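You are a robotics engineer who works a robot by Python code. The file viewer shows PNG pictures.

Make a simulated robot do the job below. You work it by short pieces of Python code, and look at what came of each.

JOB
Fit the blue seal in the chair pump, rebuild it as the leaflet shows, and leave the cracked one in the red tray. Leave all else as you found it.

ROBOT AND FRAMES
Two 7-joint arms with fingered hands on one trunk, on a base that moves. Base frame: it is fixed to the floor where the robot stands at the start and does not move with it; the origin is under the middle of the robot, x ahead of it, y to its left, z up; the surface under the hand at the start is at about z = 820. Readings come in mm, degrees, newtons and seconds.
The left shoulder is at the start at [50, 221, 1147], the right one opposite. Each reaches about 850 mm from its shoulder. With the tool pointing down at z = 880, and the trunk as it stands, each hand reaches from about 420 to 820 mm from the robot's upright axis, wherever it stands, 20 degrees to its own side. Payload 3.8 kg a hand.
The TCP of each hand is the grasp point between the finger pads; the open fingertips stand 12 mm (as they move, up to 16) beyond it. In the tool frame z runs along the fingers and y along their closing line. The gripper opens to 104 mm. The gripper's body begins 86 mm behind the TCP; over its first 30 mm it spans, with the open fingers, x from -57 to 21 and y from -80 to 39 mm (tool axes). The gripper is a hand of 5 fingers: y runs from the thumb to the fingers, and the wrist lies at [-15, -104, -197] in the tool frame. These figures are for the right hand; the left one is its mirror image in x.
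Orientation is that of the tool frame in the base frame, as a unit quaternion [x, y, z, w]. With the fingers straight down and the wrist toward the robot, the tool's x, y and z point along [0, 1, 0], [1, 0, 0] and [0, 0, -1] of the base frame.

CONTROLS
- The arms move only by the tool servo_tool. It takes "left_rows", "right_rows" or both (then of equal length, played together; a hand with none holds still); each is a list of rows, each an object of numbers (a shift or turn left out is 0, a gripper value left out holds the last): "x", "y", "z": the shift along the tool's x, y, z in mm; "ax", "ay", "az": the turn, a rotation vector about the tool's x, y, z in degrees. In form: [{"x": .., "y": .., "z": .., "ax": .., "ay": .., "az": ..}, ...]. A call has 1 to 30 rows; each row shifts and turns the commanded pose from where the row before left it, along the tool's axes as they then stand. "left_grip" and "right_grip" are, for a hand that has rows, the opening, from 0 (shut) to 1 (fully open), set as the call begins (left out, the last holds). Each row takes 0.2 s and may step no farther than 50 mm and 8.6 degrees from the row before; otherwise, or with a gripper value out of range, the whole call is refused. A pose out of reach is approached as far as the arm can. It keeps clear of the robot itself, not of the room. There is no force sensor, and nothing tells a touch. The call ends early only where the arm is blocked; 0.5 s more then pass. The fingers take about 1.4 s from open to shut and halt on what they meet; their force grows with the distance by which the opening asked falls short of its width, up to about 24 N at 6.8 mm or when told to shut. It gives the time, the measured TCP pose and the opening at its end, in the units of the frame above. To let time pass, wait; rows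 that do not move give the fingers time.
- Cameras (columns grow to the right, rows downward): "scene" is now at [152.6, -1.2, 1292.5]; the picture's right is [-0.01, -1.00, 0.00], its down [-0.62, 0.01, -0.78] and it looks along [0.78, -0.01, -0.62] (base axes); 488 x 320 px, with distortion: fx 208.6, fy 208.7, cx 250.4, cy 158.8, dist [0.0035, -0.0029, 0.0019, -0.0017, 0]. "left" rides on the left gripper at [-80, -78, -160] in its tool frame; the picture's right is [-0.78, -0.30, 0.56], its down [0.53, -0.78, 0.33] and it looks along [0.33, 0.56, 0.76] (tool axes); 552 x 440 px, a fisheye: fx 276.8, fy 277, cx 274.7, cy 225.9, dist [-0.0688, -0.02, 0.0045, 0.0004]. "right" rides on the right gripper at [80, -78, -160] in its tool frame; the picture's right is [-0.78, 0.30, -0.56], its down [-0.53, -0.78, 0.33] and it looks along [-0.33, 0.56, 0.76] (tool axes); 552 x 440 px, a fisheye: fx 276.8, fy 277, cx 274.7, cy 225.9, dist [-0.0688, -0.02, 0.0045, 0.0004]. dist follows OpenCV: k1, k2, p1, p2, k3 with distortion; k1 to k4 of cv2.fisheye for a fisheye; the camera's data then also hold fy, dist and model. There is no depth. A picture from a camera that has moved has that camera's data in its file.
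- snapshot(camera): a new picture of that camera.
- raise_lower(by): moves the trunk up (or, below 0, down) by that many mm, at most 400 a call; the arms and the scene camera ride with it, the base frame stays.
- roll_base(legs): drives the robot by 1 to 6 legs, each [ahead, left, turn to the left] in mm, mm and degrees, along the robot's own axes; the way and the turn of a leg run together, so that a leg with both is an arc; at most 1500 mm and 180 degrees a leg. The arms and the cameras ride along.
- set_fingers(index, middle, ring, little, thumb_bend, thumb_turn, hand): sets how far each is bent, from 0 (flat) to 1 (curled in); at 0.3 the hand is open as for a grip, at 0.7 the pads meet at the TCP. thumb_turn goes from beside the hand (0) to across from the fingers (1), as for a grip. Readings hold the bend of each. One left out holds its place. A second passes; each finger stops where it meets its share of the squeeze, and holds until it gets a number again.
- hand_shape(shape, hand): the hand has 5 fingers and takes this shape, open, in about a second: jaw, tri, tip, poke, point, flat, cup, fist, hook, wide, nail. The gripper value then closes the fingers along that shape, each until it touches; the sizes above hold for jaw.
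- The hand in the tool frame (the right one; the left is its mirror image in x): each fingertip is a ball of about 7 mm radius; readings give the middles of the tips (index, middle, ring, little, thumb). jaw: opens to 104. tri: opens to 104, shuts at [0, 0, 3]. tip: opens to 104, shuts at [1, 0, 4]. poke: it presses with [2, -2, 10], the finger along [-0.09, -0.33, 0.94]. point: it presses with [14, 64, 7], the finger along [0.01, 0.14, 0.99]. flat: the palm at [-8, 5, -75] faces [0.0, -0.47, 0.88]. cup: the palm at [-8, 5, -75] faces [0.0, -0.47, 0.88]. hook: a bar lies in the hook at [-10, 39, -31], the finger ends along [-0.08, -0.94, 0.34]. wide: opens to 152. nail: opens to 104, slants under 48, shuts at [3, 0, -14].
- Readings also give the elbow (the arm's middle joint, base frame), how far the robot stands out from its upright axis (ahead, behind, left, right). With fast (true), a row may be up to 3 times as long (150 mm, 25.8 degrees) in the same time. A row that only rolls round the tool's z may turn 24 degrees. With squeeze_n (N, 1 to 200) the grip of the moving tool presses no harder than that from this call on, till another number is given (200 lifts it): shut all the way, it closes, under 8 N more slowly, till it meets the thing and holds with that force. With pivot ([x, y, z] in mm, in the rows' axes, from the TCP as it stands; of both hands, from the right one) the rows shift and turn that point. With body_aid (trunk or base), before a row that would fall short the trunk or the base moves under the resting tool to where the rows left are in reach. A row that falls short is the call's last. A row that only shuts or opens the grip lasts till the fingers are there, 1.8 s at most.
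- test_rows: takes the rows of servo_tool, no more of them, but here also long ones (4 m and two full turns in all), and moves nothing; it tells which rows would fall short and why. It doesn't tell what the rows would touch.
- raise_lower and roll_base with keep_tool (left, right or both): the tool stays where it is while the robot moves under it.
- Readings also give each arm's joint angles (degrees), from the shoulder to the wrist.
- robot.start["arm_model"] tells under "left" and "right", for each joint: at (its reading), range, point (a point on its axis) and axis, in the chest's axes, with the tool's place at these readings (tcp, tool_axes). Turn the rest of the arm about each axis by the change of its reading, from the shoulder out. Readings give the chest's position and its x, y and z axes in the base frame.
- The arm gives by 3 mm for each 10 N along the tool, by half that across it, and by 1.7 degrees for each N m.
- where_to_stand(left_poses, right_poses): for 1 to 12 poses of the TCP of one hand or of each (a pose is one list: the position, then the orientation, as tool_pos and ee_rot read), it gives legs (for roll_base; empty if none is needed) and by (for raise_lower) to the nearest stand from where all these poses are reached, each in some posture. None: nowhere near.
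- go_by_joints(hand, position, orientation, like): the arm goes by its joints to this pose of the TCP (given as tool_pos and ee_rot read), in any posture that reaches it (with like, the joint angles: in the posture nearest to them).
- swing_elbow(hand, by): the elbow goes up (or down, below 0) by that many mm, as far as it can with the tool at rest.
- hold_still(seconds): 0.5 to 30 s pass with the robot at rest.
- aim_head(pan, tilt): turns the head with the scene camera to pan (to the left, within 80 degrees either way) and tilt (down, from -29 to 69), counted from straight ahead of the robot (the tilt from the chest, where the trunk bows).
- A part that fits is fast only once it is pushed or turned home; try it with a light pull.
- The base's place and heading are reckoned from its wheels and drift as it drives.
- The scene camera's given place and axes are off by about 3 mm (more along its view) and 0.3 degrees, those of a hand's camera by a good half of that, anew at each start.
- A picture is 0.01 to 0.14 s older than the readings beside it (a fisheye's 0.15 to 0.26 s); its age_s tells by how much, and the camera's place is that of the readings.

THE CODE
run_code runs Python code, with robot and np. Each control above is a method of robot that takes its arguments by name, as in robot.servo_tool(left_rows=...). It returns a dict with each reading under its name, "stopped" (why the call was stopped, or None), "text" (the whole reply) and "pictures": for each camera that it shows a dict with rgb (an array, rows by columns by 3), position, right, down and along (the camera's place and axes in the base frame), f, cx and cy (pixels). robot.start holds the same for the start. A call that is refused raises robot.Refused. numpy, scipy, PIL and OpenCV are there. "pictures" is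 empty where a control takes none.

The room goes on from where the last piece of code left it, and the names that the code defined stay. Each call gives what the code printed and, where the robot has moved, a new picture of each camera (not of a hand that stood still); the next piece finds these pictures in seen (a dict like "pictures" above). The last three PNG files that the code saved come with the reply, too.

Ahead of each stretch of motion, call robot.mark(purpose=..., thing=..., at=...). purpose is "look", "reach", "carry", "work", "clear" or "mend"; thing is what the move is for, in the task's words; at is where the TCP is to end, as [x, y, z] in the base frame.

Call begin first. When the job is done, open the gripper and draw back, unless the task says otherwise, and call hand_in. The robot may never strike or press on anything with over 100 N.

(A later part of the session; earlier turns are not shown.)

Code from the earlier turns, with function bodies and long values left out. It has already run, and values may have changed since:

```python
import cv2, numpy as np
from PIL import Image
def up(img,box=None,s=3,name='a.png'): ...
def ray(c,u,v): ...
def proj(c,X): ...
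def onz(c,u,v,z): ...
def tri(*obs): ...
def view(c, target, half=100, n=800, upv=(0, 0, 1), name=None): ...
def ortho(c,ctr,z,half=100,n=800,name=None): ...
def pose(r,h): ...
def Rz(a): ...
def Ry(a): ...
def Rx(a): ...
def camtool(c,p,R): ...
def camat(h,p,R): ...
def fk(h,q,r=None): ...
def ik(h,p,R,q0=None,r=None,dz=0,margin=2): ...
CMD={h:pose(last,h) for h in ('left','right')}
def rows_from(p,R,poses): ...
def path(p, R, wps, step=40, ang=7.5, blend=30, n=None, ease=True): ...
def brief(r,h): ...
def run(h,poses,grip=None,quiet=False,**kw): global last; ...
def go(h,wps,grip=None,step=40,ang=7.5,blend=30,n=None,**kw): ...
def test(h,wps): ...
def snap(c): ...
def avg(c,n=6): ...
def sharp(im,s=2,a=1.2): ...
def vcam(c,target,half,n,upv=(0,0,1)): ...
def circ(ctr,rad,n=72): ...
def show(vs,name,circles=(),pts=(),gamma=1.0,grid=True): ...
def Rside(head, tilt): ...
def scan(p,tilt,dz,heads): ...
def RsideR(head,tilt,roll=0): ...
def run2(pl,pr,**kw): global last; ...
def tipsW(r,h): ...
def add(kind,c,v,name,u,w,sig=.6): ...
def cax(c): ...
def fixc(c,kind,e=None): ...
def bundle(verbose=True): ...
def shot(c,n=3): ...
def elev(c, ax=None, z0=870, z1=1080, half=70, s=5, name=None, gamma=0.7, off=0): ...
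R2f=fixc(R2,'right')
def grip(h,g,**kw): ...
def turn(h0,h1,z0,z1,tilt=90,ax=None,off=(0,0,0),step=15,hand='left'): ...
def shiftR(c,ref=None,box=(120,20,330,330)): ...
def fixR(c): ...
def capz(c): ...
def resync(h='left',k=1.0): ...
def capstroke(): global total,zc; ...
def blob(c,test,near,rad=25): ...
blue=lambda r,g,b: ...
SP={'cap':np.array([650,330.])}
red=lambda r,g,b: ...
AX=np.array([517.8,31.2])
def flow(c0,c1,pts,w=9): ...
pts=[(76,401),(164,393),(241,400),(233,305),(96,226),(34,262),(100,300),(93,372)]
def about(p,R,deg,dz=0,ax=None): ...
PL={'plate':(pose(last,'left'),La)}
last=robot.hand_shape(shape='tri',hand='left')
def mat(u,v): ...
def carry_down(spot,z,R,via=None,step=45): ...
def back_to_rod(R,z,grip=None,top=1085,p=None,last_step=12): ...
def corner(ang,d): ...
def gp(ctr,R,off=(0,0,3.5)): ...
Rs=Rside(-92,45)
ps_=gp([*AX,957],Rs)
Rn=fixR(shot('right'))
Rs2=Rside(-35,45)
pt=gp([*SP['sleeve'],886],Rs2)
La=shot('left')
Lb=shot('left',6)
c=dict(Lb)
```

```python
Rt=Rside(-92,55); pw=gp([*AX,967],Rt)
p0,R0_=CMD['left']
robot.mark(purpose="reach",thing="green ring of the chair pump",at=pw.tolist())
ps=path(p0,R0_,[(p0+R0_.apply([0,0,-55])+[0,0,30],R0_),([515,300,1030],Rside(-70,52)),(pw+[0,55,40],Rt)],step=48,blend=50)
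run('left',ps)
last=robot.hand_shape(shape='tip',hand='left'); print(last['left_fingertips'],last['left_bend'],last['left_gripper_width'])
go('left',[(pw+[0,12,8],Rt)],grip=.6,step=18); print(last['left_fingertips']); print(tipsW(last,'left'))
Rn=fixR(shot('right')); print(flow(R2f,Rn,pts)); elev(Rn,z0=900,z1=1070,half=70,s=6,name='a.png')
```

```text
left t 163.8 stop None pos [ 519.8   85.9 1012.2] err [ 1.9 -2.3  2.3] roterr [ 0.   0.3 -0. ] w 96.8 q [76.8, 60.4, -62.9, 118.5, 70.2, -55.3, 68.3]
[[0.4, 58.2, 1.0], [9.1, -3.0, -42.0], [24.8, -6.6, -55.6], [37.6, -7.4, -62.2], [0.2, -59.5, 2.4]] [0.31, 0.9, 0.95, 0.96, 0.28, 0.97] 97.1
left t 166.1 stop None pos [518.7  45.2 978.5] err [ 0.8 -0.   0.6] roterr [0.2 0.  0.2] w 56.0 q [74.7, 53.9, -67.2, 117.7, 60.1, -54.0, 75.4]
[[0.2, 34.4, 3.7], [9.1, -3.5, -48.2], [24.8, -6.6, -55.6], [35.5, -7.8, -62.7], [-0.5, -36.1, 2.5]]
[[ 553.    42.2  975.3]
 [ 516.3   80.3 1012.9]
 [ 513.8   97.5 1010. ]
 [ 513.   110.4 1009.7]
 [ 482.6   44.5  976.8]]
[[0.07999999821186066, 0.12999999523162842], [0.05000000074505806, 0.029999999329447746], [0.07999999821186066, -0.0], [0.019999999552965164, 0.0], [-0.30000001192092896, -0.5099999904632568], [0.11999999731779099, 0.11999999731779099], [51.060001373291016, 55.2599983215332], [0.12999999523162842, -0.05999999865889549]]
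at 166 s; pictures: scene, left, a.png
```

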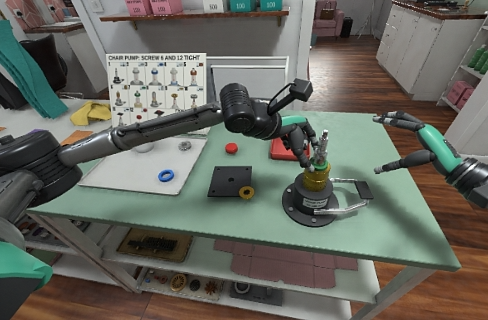

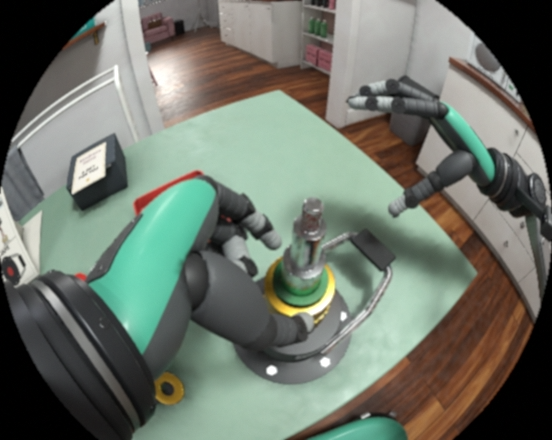

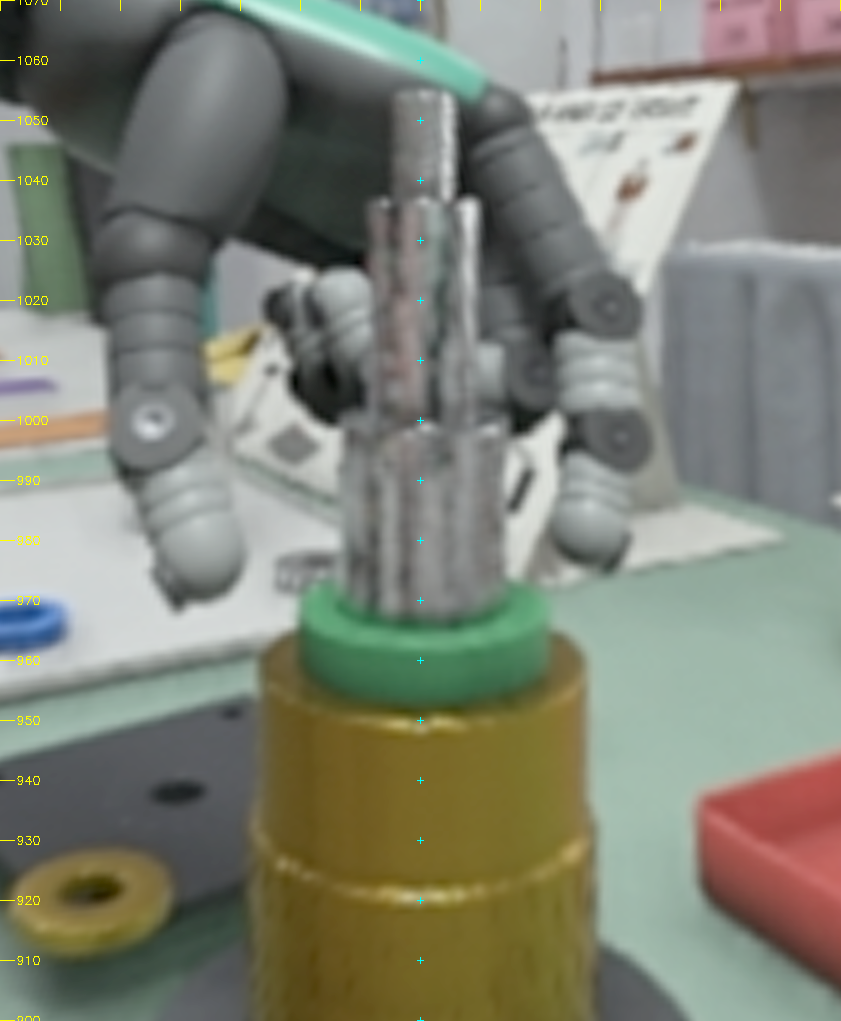

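```python
pw=gp([*AX,965.6],Rt,(0,0,3.2))
go('left',[(pw,Rt)],n=3)
grip('left',0,squeeze_n=12)
Rn=fixR(shot('right')); Ln=shot('left')
show([vcam(Rn,[*AX,968],45,700),vcam(Ln,[*AX,968],45,700)],'a.png',circles=[([*AX,968],21),([*AX,960],27.5)],pts=list(tipsW(last,'left')[[0,4]]),gamma=.8)
```

```text
left t 167.2 stop None pos [518.3  34.4 968.7] err [0.4 1.4 0.5] roterr [0.2 0.  0.2] w 61.0 q [73.9, 51.9, -68.0, 117.2, 57.4, -54.0, 77.0]
left t 168.7 stop None pos [519.2  33.1 969.5] err [1.3 0.1 1.3] roterr [-0.1  0.1  0. ] w 38.0 q [73.9, 52.0, -67.9, 117.3, 57.4, -54.0, 77.0]
 tips [[0.1, 24.1, 3.8], [9.1, -4.6, -48.4], [25.0, -6.8, -56.3], [35.6, -8.5, -62.9], [-1.8, -27.7, 2.2]] [0.56, 0.94, 0.96, 0.97, 0.55, 1.0]
 tipsW [[543.2, 30.2, 966.3], [515.8, 68.5, 1003.9], [491.4, 31.3, 968.8]]
at 169 s; pictures: scene, left, a.png
```

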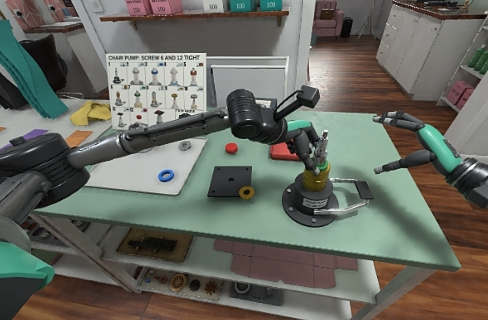

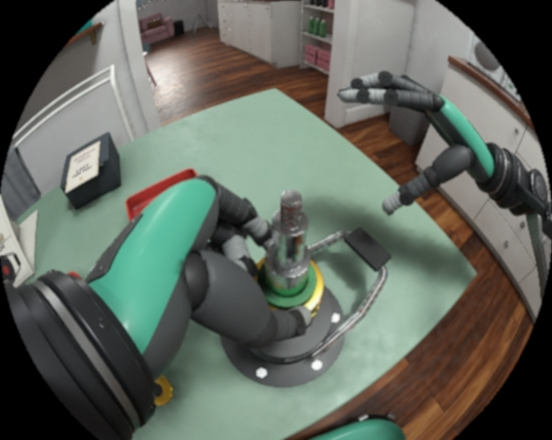

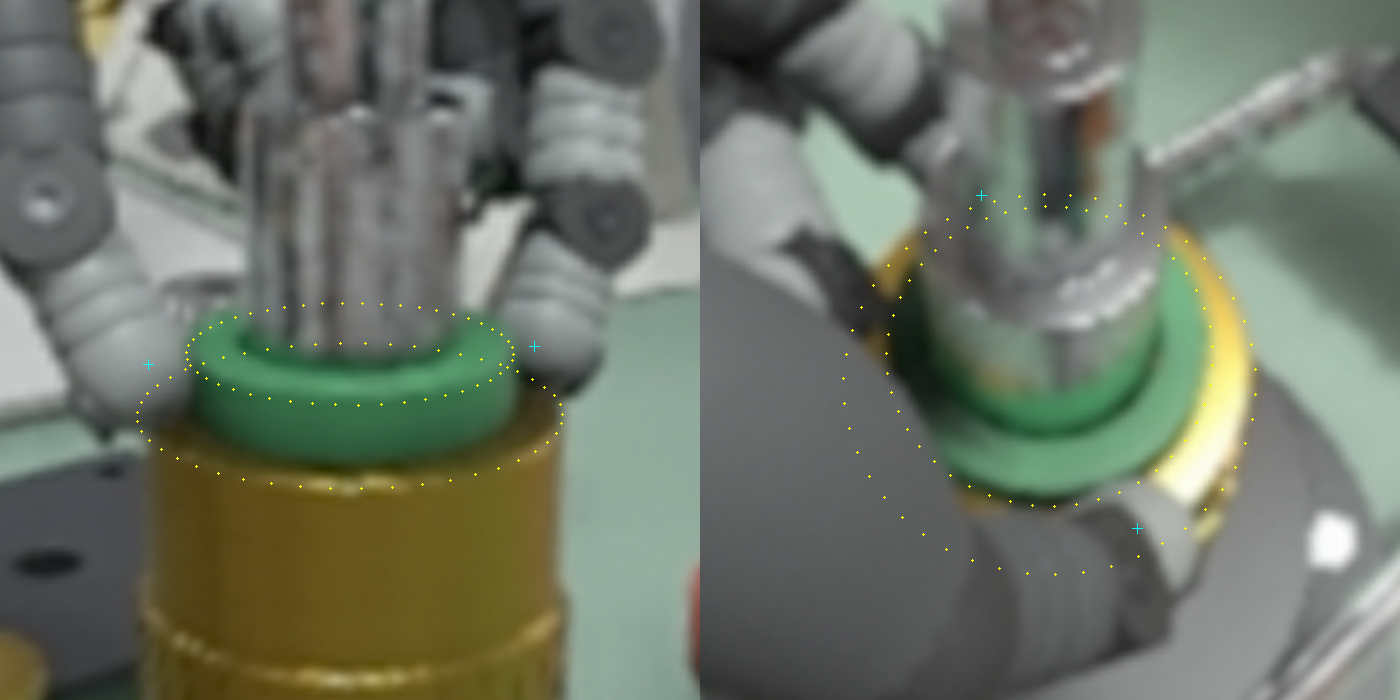

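```python
robot.mark(purpose="carry",thing="green ring of the chair pump",at=[*SP['sleeve'],930])
go('left',[(pw+[0,0,14],Rt)],n=5); print(last['left_fingertips'])
Rn=fixR(shot('right')); Ln=shot('left')
show([vcam(Rn,[*AX,978],45,700),vcam(Ln,[*AX,978],45,700)],'a.png',pts=list(tipsW(last,'left')[[0,4]]),gamma=.8)
```

```text
left t 170.1 stop None pos [519.   33.  980.1] err [ 1.1 -0.  -2.1] roterr [0.  0.  0.1] w 34.7 q [75.1, 51.6, -67.0, 117.4, 58.8, -55.6, 76.9]
[[1.2, 23.3, 4.2], [9.5, -2.9, -58.8], [25.2, -4.9, -63.9], [35.9, -6.6, -69.8], [0.2, -28.3, 2.5]]
at 170 s; pictures: scene, left, a.png
```

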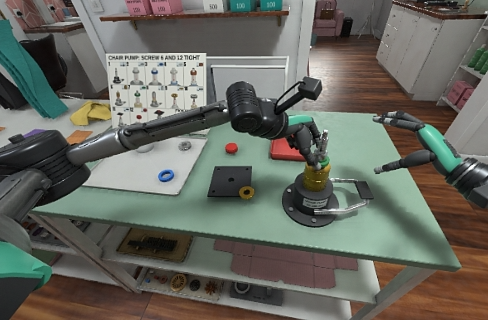

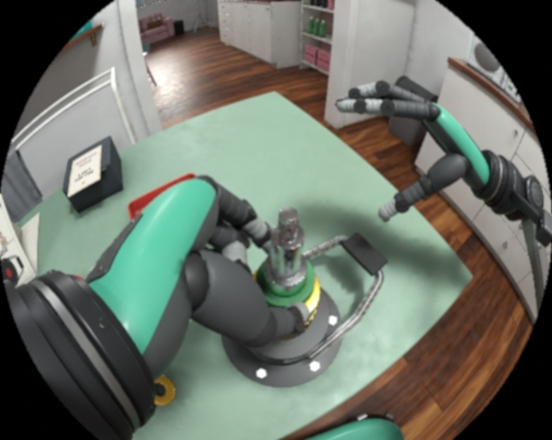

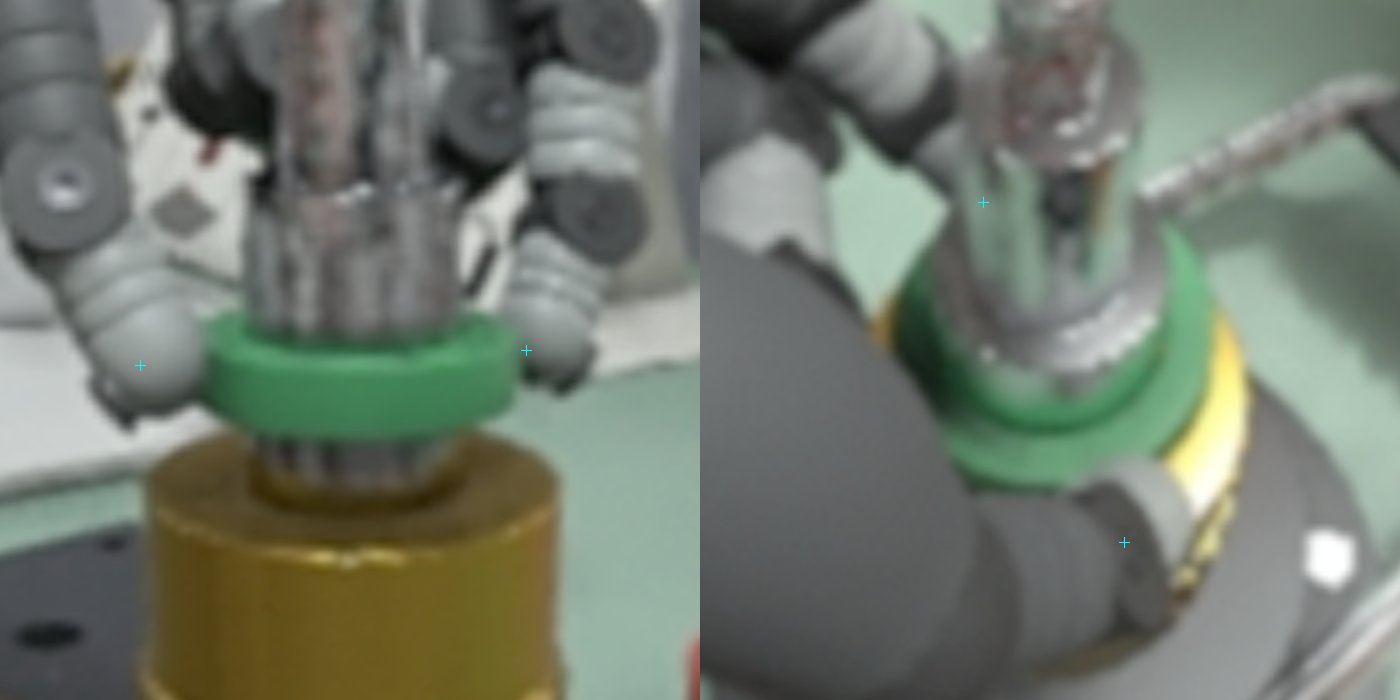

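```python
ps=path(*CMD['left'],[(pw+[0,0,42],Rt)],step=8,ease=False); ps+=path(*ps[-1],[(pw+[0,0,106],Rt)],step=18)
run('left',ps); print(last['left_fingertips'])
Rn=fixR(shot('right')); Ln=shot('left')
show([vcam(Rn,[*AX,1065],45,700),vcam(Ln,[*AX,1065],45,700)],'a.png',pts=list(tipsW(last,'left')[[0,4]]),gamma=.8)
```

```text
left t 172.4 stop None pos [ 518.1   32.8 1074.4] err [ 0.2 -0.2  0.2] roterr [0.  0.  0.1] w 35.6 q [85.4, 49.6, -62.1, 115.7, 69.8, -65.3, 75.4]
[[-0.6, 23.6, 3.6], [9.5, -2.9, -58.8], [25.2, -4.9, -63.9], [35.9, -6.6, -69.8], [0.2, -28.3, 2.5]]
at 172 s; pictures: scene, left, a.png
```

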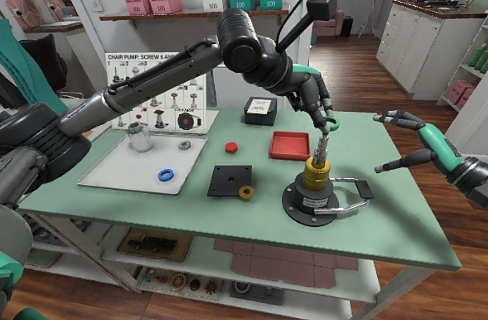

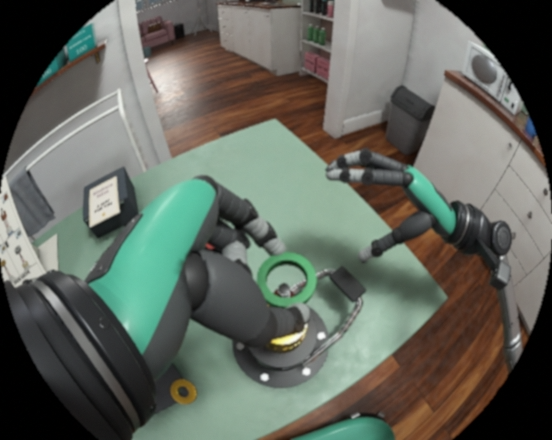

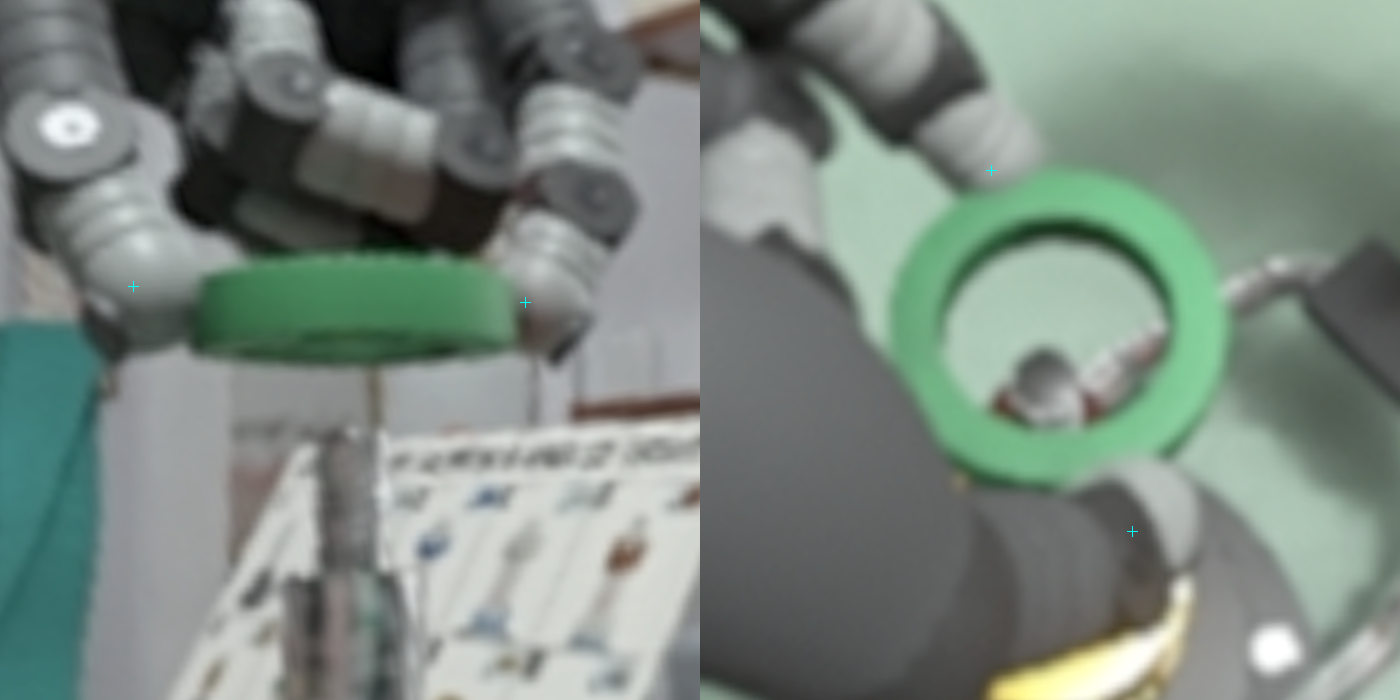

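```python
v1,v2=vcam(Rn,[*AX,1065],45,700),vcam(Ln,[*AX,1065],45,700)
W,e=tri((v1,357,277),(v2,360,324)); print(W,e)
offW=CMD['left'][1].inv().apply(W-pose(last,'left')[0]); print('top centre in tool',offW)
Lq=PL['sleeve'][1]; Sn=shot('scene')
for z in (919,921,923): print(onz(Lq,297.7,253.4,z))
N=onz(Lq,297.7,253.4,921)
show([vcam(Lq,N,45,600),vcam(Sn,N,90,600)],'a.png',circles=[(N,19),(N-[0,0,17],33),(N-[0,0,97.5],33)])
```

```text
[ 517.7   29.9 1073.9] [[-5.2, 2.3], [-0.1, -5.9]]
top centre in tool [-2.2 -0.3  2.1]
[562.4 649.  919. ]
[561.  648.6 921. ]
[559.7 648.2 923. ]
at 172 s; pictures: a.png
```

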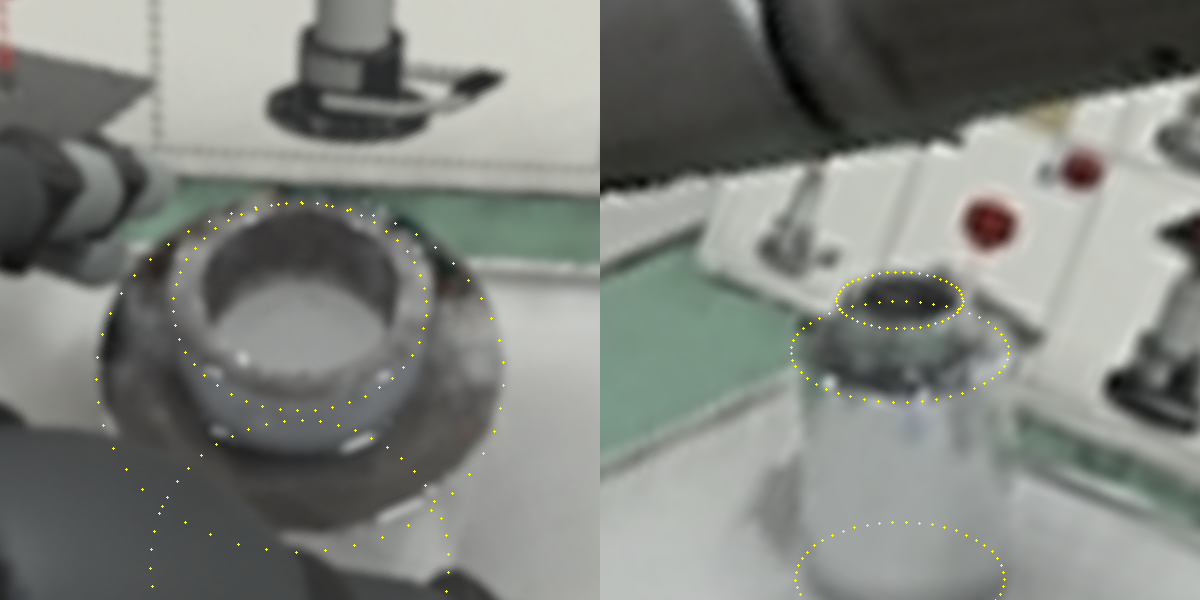

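```python
SP['sleeve']=N[:2].copy(); SP['wiper']=N[:2].copy()
Rt2=Rside(-42,55); pt=gp([*SP['wiper'],929.5],Rt2,offW)
robot.mark(purpose="carry",thing="green ring of the chair pump",at=pt.tolist())
p0,R0_=CMD['left']
ps=path(p0,R0_,[([525,230,1078],Rside(-77,55)),(pt+[0,0,65],Rt2),(pt+[0,0,12],Rt2)],step=45,blend=60)
ps+=path(*ps[-1],[(pt+[0,0,4],Rt2)],step=5,ease=False)
run('left',ps); print(last['left_fingertips'])
Ln=shot('left'); Sn=shot('scene')
Wn=pose(last,'left')[0]+Rt2.apply(offW); print(Wn)
show([vcam(Ln,N,45,600),vcam(Sn,N,60,600)],'a.png',circles=[(N,19),(Wn,21)])
```

```text
left t 176.6 stop None pos [560.1 651.  934.8] err [1.1 0.2 0.8] roterr [-0.1  0.   0.1] w 36.0 q [59.5, 83.4, -57.3, 62.7, 103.5, -35.4, 30.1]
[[-0.3, 22.9, 3.8], [9.5, -2.9, -58.8], [24.9, -4.0, -65.2], [37.3, -5.7, -70.1], [0.2, -28.3, 2.5]]
[562.1 648.8 934.3]
at 177 s; pictures: scene, left, a.png
```

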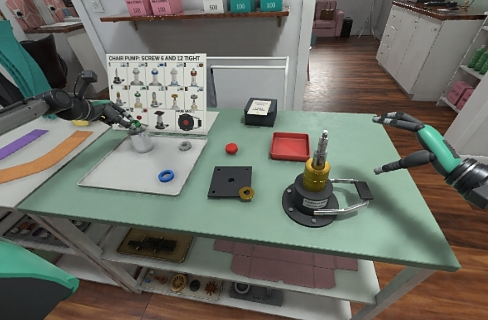

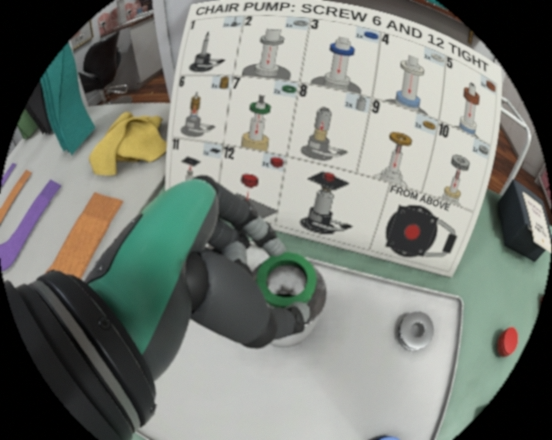

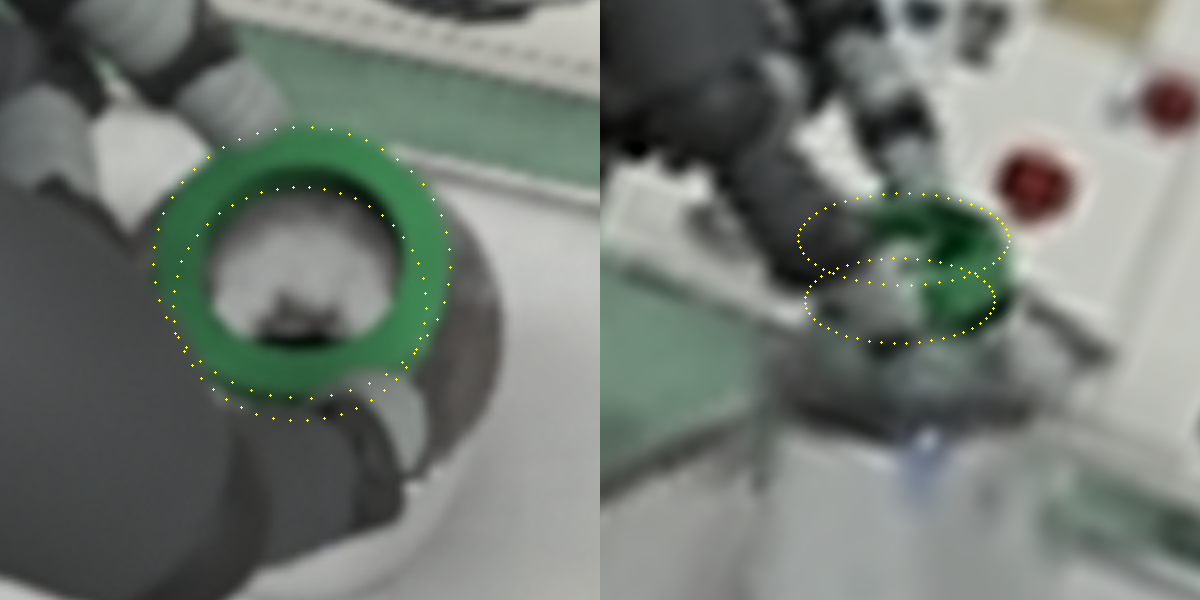

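```python
go('left',[(pt+[-.5,0,-1],Rt2)],n=2)
robot.mark(purpose="clear",thing="green ring of the chair pump",at=(pt+[-30,30,60]).tolist())
grip('left',.58)
Lb=shot('left'); PL['wiper']=(CMD['left'],Lb)
show([vcam(Lb,N,45,600)],'a.png',circles=[(N,19),(N+[0,0,8],21)])
Rn0=Rside(-168,45); pn=gp([*AX,942],Rn0)
p0,R0_=CMD['left']
ps=path(p0,R0_,[(p0+R0_.apply([0,0,-25])+[0,0,35],R0_),([560,330,1010],Rside(-100,48)),(pn+Rn0.apply([0,0,-75])+[0,15,0],Rn0)],step=45,ang=8.2,blend=50)
print(len(ps)); print(robot.test_rows(left_rows=rows_from(*CMD['left'],ps))['text'])
```

```text
left t 177.4 stop None pos [559.2 651.3 931. ] err [0.7 0.5 2. ] roterr [-0.1  0.   0.1] w 36.0 q [58.9, 83.3, -57.4, 62.6, 104.0, -34.9, 29.7]
left t 179.1 stop None pos [559.5 651.3 931. ] err [1.  0.5 2. ] roterr [-0.1  0.   0.1] w 60.4 q [59.0, 83.2, -57.4, 62.5, 103.9, -34.9, 29.7]
 tips [[0.4, 36.9, 4.2], [9.8, -4.1, -47.4], [24.9, -6.7, -57.0], [36.3, -7.5, -63.7], [0.3, -38.3, 2.8]] [0.47, 0.93, 0.96, 0.97, 0.47, 1.0]
 tipsW [[585.7, 677.4, 927.3], [530.6, 671.8, 964.2], [534.9, 621.9, 928.6]]
18
left hand would fall short: row 17, 18 (row 17: the arm is stretched; short by 23.0 mm and 5.0 degrees; the last pose is in reach with the trunk moved by -100.0 mm; with body_aid the robot looks for a place from which the rows are in reach)
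left fingertips at the last pose, as now bent (base frame): [[577.0, 21.0, 995.0], [610.0, 70.0, 1025.0], [627.0, 76.0, 1020.0], [639.0, 80.0, 1017.0], [562.0, 94.0, 996.0]]
at 179 s; pictures: scene, left, a.png
```

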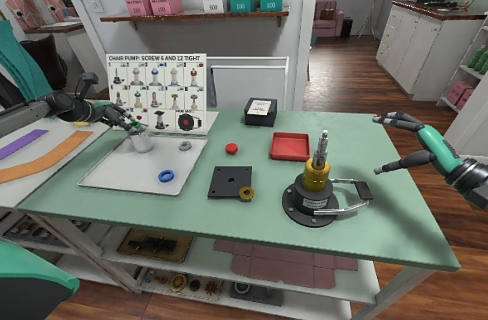

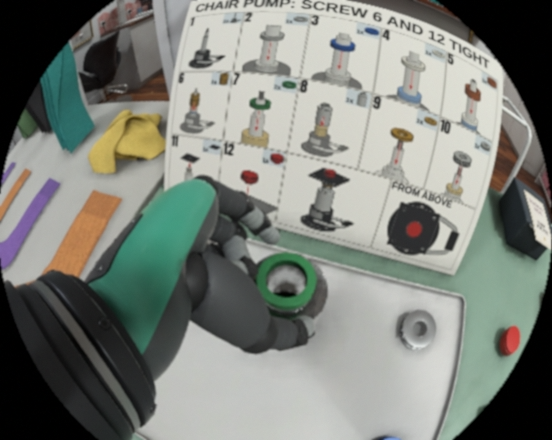

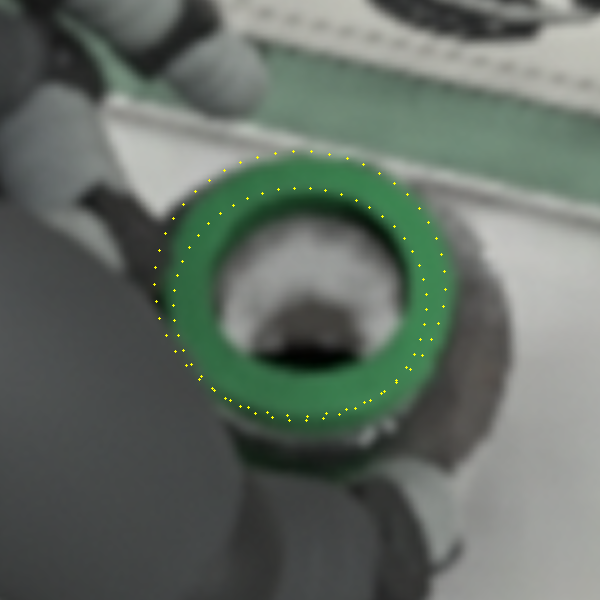

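```python
Rn1=Rside(-125,45); Rn0=Rside(-160,45); pn=gp([*AX,942],Rn0)
robot.mark(purpose="reach",thing="brass nut of the chair pump",at=pn.tolist())
pre=gp([*AX,942],Rn1)+Rn1.apply([0,0,-70])
ps=path(p0,R0_,[(p0+R0_.apply([0,0,-25])+[0,0,35],R0_),([545,330,1005],Rside(-88,48)),(pre,Rn1)],step=45,ang=8.2,blend=50)
run('left',ps)
last=robot.hand_shape(shape='tri',hand='left')
ps=path(*CMD['left'],[(pn,Rn0)],step=18,ang=8)
tt=turn(-160,-25,942,942,45,off=(0,0,3.5),step=8.4)
print(len(ps),len(tt)); print(robot.test_rows(left_rows=rows_from(*CMD['left'],ps+tt))['text'])
```

```text
left t 182.8 stop None pos [547.9  74.2 993.5] err [ 0.3  0.4 -0.5] roterr [-0.  -0.1 -0.1] w 60.5 q [73.6, 44.8, -59.5, 83.9, 113.1, -62.2, 6.6]
6 18
every row is in reach
left fingertips at the last pose, as now bent (base frame): [[547.0, 82.0, 948.0], [534.0, 81.0, 935.0], [461.0, 50.0, 966.0], [449.0, 55.0, 963.0], [492.0, -21.0, 943.0]]
at 184 s; pictures: scene, left
```

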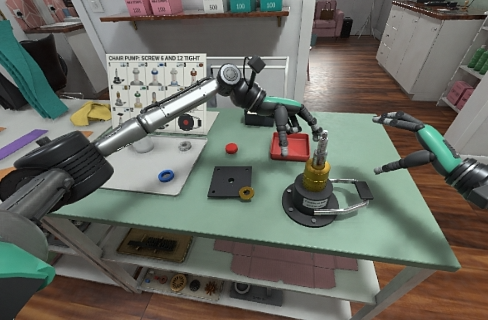

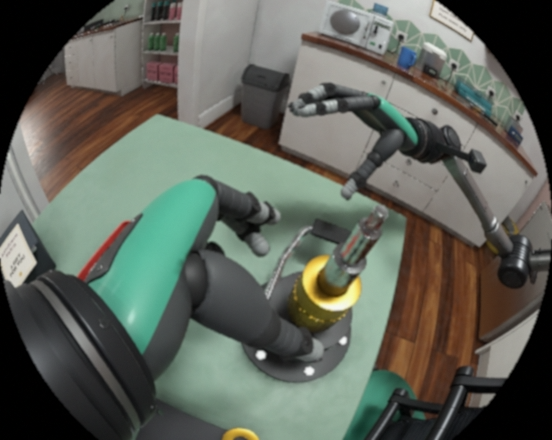

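```python
run('left',ps,grip=.82)
grip('left',0,squeeze_n=200)
Ra=fixR(shot('right'))
robot.mark(purpose="work",thing="brass nut of the chair pump",at=[*AX,945])
run('left',turn(-160,-25,942,942.7,45,off=(0,0,3.5),step=8.4)); print(last['left_fingertips'])
Rn=fixR(shot('right')); print(flow(R2f,Rn,pts[:4]))
Image.fromarray(np.hstack([elev(q,z0=870,z1=1010,half=55,s=6) for q in (Ra,Rn)])).save('a.png')
```

```text
left t 185.3 stop None pos [520.5  32.3 945.6] err [0.4 0.3 1.1] roterr [-0.4 -0.1 -0.1] w 86.0 q [77.4, 20.8, -61.2, 52.3, 117.8, -90.3, -26.5]
left t 187.2 stop None pos [520.8  32.6 945.7] err [0.7 0.6 1.2] roterr [-0.2 -0.   0. ] w 53.8 q [77.4, 21.0, -61.2, 52.5, 117.8, -90.1, -26.4]
 tips [[-7.8, 33.7, 3.9], [9.9, 32.7, 4.2], [24.7, -7.0, -56.0], [36.4, -7.7, -61.6], [0.1, -35.4, 2.8]] [0.49, 0.5, 0.95, 0.96, 0.49, 1.0]
 tipsW [[524.6, -1.9, 948.6], [535.8, 3.2, 935.8], [506.9, 65.2, 943.5]]
left t 191.2 stop None pos [515.8  33.  946.9] err [0.2 0.8 1.7] roterr [ 0.3 -0.5  0. ] w 43.0 q [60.7, 24.1, -70.4, 118.7, 0.9, -112.6, 142.8]
[[-9.9, 30.2, 3.9], [8.8, 29.4, 3.5], [25.3, -5.3, -66.2], [37.0, -5.3, -69.7], [-1.2, -31.8, 3.3]]
[[-0.15000000596046448, 0.2800000011920929], [-0.3700000047683716, 0.20999999344348907], [-0.15000000596046448, 0.23999999463558197], [0.009999999776482582, 0.019999999552965164]]
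at 191 s; pictures: scene, left, a.png
```

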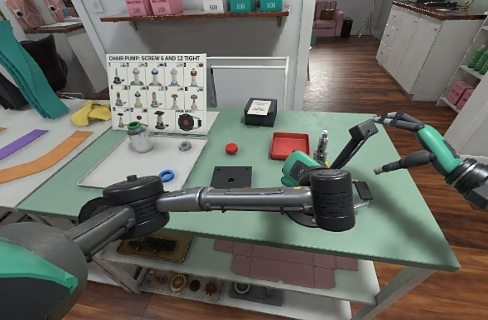

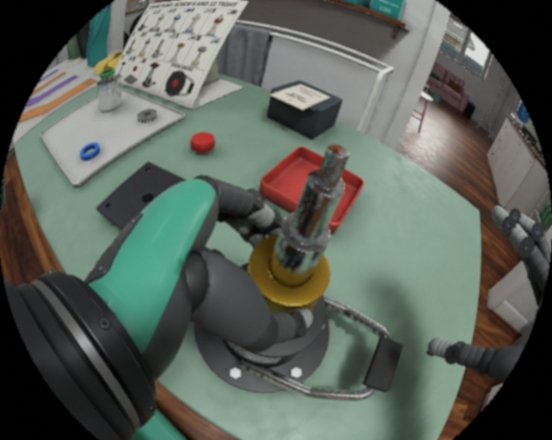

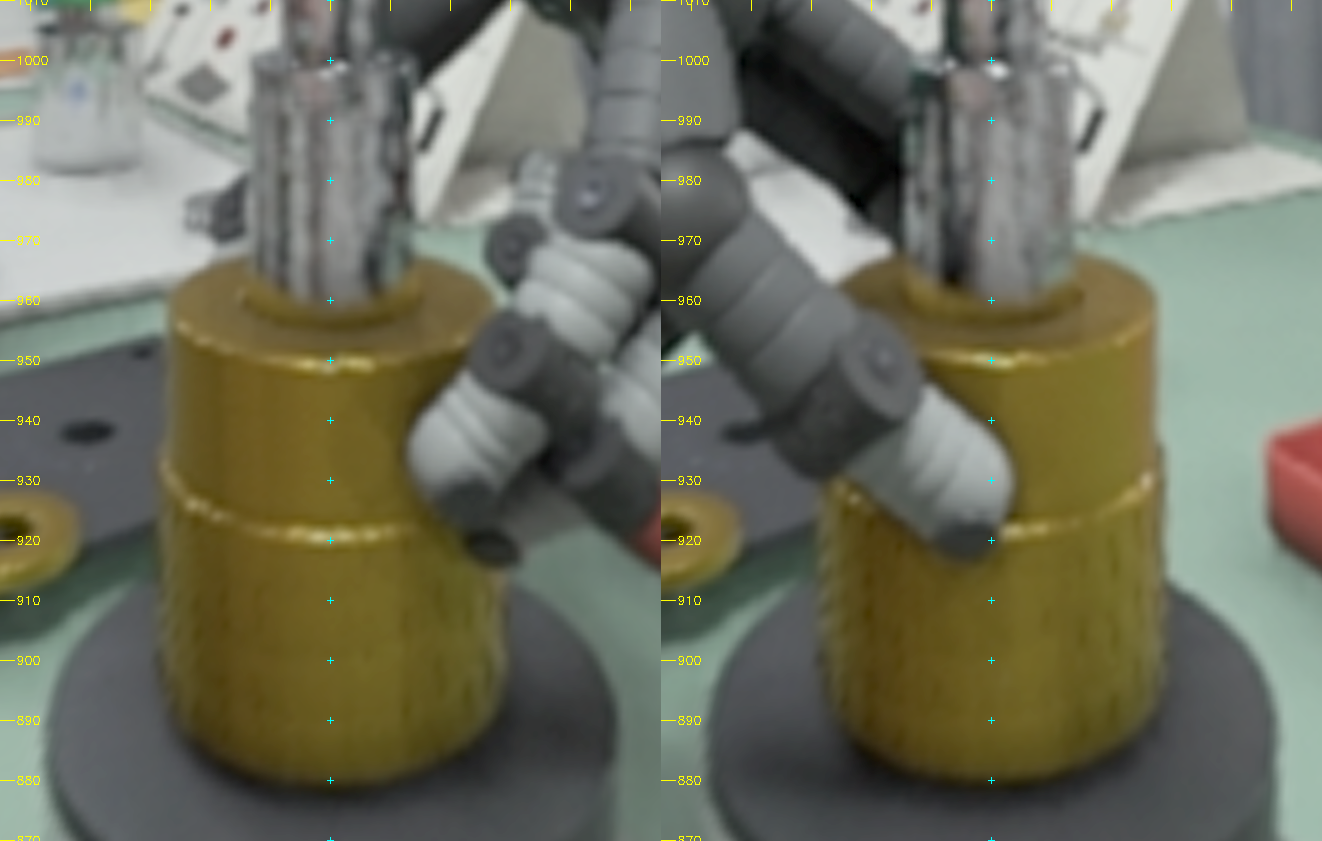

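```python
def nutz(c):
    im=elev(c,z0=944,z1=966,half=12,s=10,gamma=1).astype(float)[:,60:200]; b=(im[...,0]+im[...,1]+im[...,2]).mean(1)
    b=b-cv2.GaussianBlur(b.reshape(-1,1),(0,0),25).ravel(); i=int(np.argmax(b[70:215]))+70
    w=np.maximum(b[i-12:i+13]-b[i]*.5,0); return (966-(np.arange(i-12,i+13)@w/w.sum())/10)*.88
N0=nutz(Ra); print(nutz(Rn)-N0)
zn=942.7; totn=135
def nutstroke(pull):
    global zn,totn
    run('left',[(gp([*AX,zn],Rside(-25,45)),Rside(-25,45))],grip=.72,quiet=True)
    run('left',turn(-25,-160,zn,zn,45,off=(0,0,3.5),step=8.45),quiet=True)
    run('left',[CMD['left']],grip=0,quiet=True)
    tt=turn(-160,-25,zn,zn+.75,45,off=(0,0,3.5),step=8.45)
    tt=[(q+[0,0,pull*np.clip((i-len(tt)+6)/5,0,1)],Q) for i,(q,Q) in enumerate(tt)]
    run('left',tt); zn+=.75; totn+=135
    c=fixR(shot('right')); dz=nutz(c)-N0; print(totn,round(dz,2),'pitch line',round(totn/180,2),last['left_gripper_width']); return c,dz
c1,dz=nutstroke(0)
c2,dz=nutstroke(3.5)
Image.fromarray(np.hstack([elev(q,z0=870,z1=1010,half=45,s=5) for q in (Rn,c1,c2)])).save('a.png')
```

```text
0.6277353134353234
left t 202.7 stop None pos [515.1  33.7 946. ] err [-0.5  1.5  0.1] roterr [ 0.1 -0.3 -0.2] w 42.3 q [63.9, 25.1, -73.0, 119.1, 4.4, -112.5, 145.5]
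270 0.94 pitch line 1.5 42.3
left t 213.7 stop None pos [513.9  32.8 949.3] err [-1.7  0.6 -0.9] roterr [-0.3 -0.1 -0.1] w 43.0 q [67.2, 26.0, -75.7, 119.1, 7.8, -112.3, 148.7]
405 2.61 pitch line 2.25 43.0
at 214 s; pictures: scene, left, a.png
```

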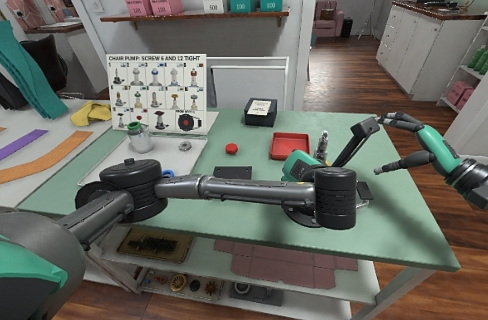

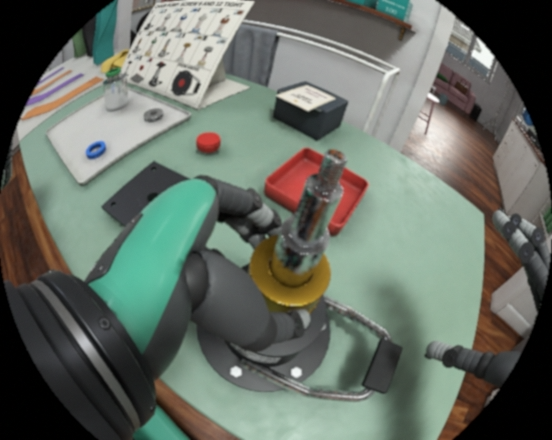

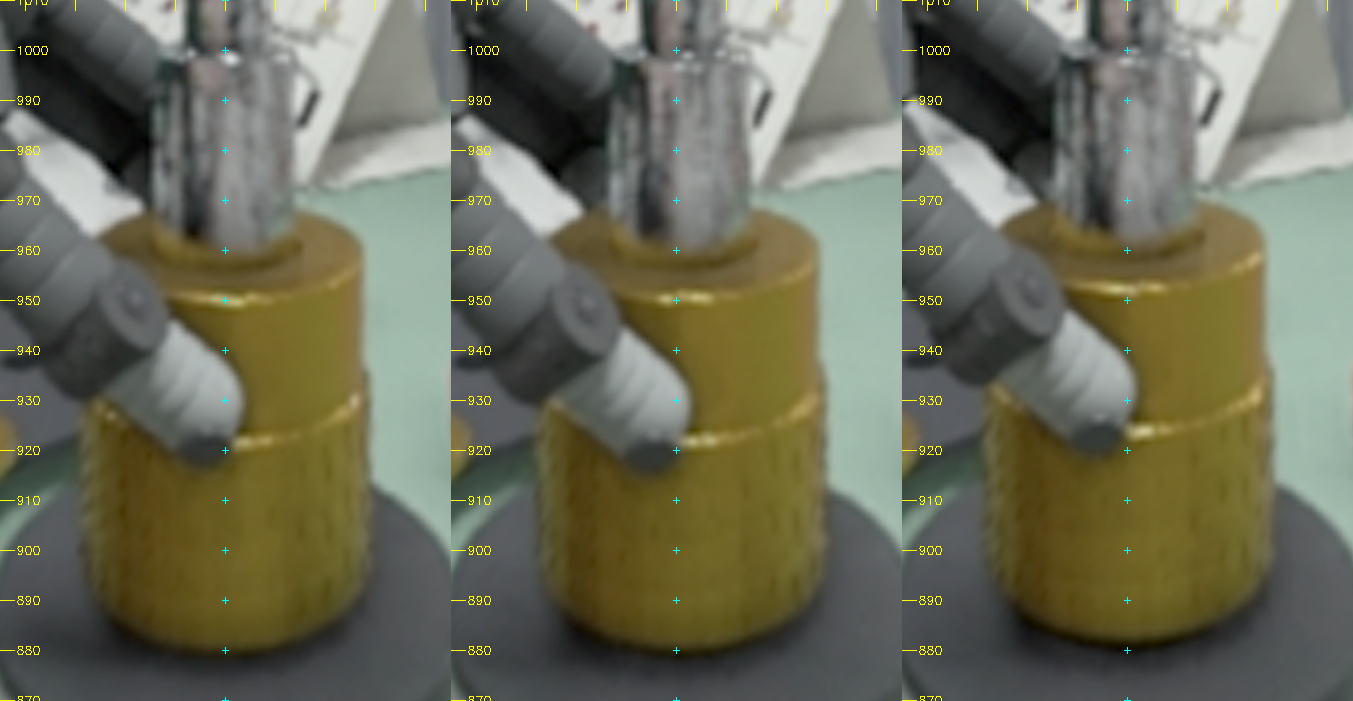

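```python
go('left',[(CMD['left'][0]+[0,0,3.5],CMD['left'][1])],n=2); print(last['left_fingertips'])
c3=fixR(shot('right')); print(nutz(c3)-N0,flow(R2f,c3,pts[:4]))
Image.fromarray(np.hstack([elev(q,z0=870,z1=1010,half=45,s=5) for q in (c2,c3)])).save('a.png')
```

```text
left t 214.3 stop None pos [515.3  34.4 949.3] err [-0.3  2.2 -4.4] roterr [-0.1  0.1 -0.2] w 43.2 q [67.3, 25.9, -75.5, 119.2, 8.0, -112.5, 148.5]
[[-8.4, 30.4, 3.9], [9.8, 30.0, 4.0], [25.0, -3.7, -64.8], [37.3, -5.8, -71.1], [2.0, -32.3, 2.8]]
2.081688407399838 [[-0.05999999865889549, 0.36000001430511475], [0.029999999329447746, 0.23000000417232513], [0.20999999344348907, 0.23000000417232513], [0.2199999988079071, -0.07000000029802322]]
at 214 s; pictures: scene, a.png
```

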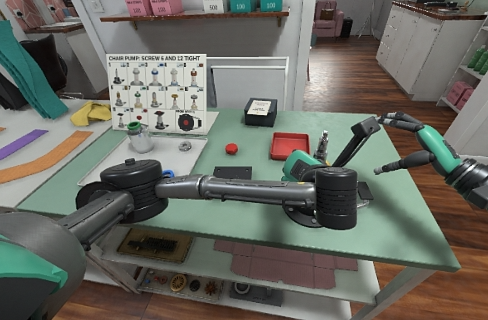

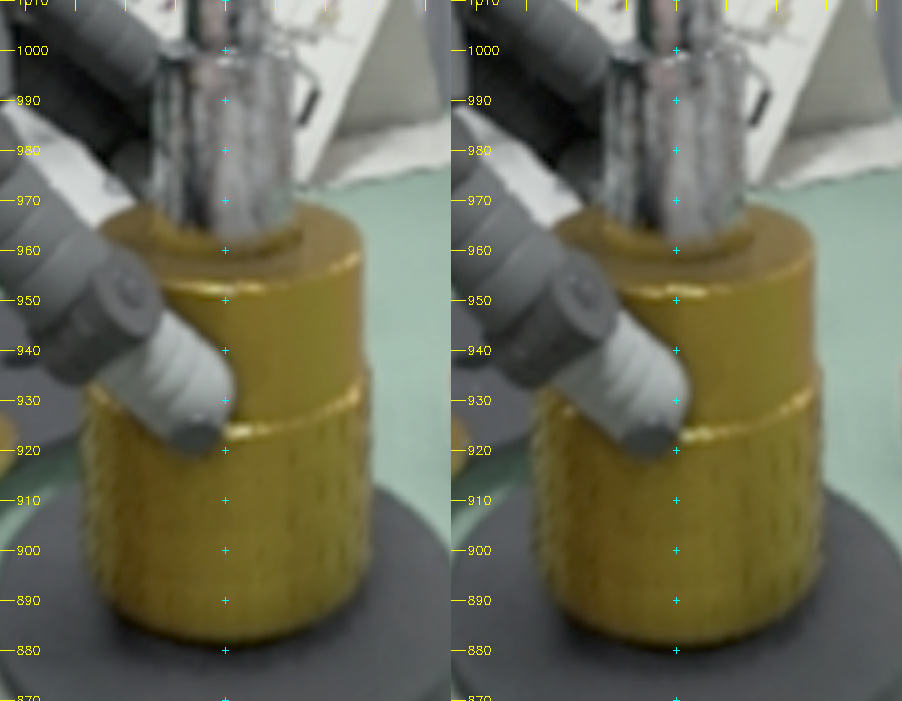

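```python
def shz(c):
    im=elev(c,z0=988,z1=1008,half=4,s=10,gamma=1).astype(float); b=im.sum(2).max(1); i=int(np.argmax(b[60:140]))+60
    w=np.maximum(b[i-12:i+13]-b[i]*.8,0); return 1008-(np.arange(i-12,i+13)@w/w.sum())/10
def camshift(c):
    f=np.array(flow(R2f,c,pts[:2]+[pts[7]])); return np.median(f,0)
for q in (Ra,Rn,c1,c2,c3): print(round(nutz(q)-N0,2),round(shz(q),2),camshift(q))
for k in range(3):
    c2,dz=nutstroke(4.0); print(round(shz(c2),2),camshift(c2))
    if dz-totn/180>1.2: break
Image.fromarray(np.hstack([elev(q,z0=870,z1=1010,half=45,s=5) for q in (c3,c2)])).save('a.png')
```

```text
0.0 1000.0 [0.1 0. ]
0.63 998.33 [-0.2  0.2]
0.94 1000.0 [0.6 0.4]
2.61 1000.0 [-0.2 -0.2]
2.08 1000.0 [-0.1  0.2]
left t 225.3 stop None pos [514.3  32.6 949. ] err [-1.3  0.4 -2.4] roterr [0.3 0.3 0.2] w 42.7 q [70.6, 26.2, -78.4, 118.9, 11.0, -112.6, 151.3]
540 3.34 pitch line 3.0 42.7
1000.0 [-0.4 -0.3]
left t 236.2 stop None pos [516.1  32.4 949.2] err [ 0.5  0.2 -3. ] roterr [0.1 0.3 0.4] w 42.3 q [74.4, 26.6, -81.4, 118.5, 14.7, -111.9, 154.4]
675 4.28 pitch line 3.75 42.3
1000.0 [-0.7 -0.4]
left t 247.4 stop None pos [516.1  31.4 950. ] err [ 0.5 -0.8 -2.9] roterr [ 0.1 -0.   0.3] w 42.5 q [78.4, 26.9, -85.2, 118.5, 17.9, -110.9, 157.9]
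810 5.21 pitch line 4.5 42.5
999.25 [-1.1 -0.4]
at 247 s; pictures: scene, a.png
```

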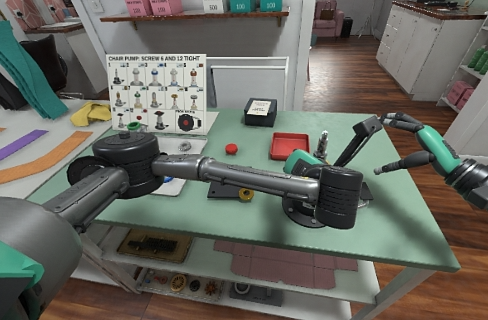

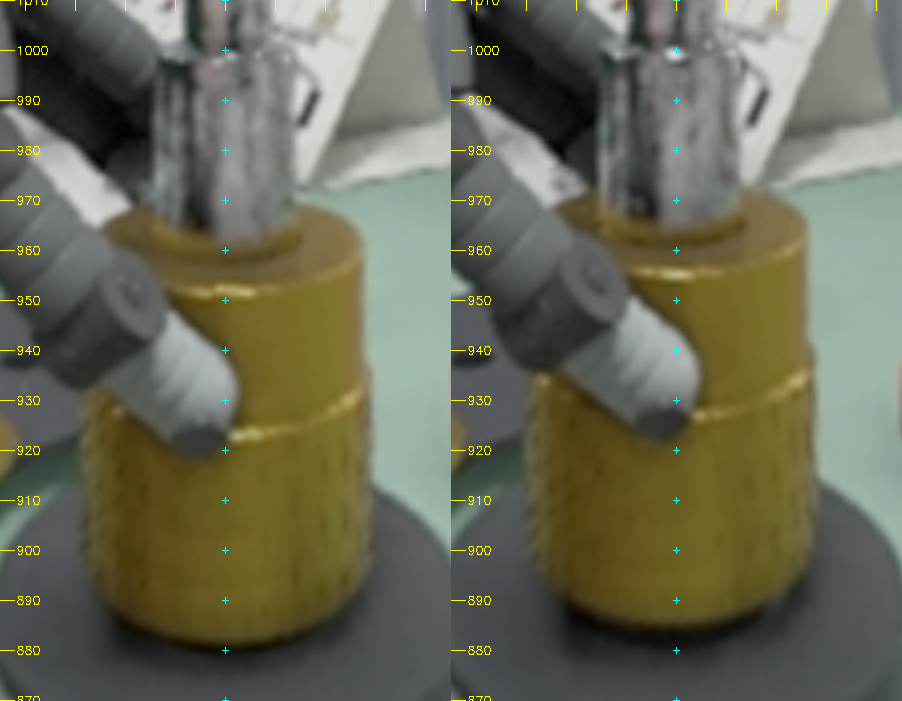

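```python
bg=[(233,305),(200,262),(172,243),(262,75),(162,82),(200,150),(290,160)]
print(flow(R2f,c2,pts[:3]),flow(R2f,c2,bg))
go('left',[(CMD['left'][0]+[0,0,4],CMD['left'][1])],n=2); print(last['left_fingertips'])
c3=fixR(shot('right')); print(nutz(c3)-N0,camshift(c3))
Image.fromarray(np.hstack([elev(q,z0=870,z1=1010,half=45,s=5) for q in (c2,c3)])).save('a.png')
```

```text
[[-1.1200000047683716, -0.3799999952316284], [-1.090000033378601, -0.4099999964237213], [-1.0800000429153442, -0.4000000059604645]] [[-0.20999999344348907, -0.7300000190734863], [0.9800000190734863, -0.9599999785423279], [-0.10999999940395355, -0.44999998807907104], [-0.11999999731779099, -1.0700000524520874], [-0.3199999928474426, -0.4399999976158142], [0.699999988079071, -0.009999999776482582], [-0.019999999552965164, -0.6399999856948853]]
left t 248.2 stop None pos [516.2  31.4 950.5] err [ 0.6 -0.8 -6.4] roterr [0.2 0.3 0.2] w 42.5 q [79.5, 27.0, -85.7, 118.7, 19.2, -111.0, 158.5]
[[-8.7, 29.8, 3.9], [8.3, 31.4, 3.6], [25.2, -4.2, -65.6], [36.8, -5.4, -70.4], [-0.1, -31.1, 2.5]]
5.254053459277543 [-1.3 -0.4]
at 248 s; pictures: scene, a.png
```

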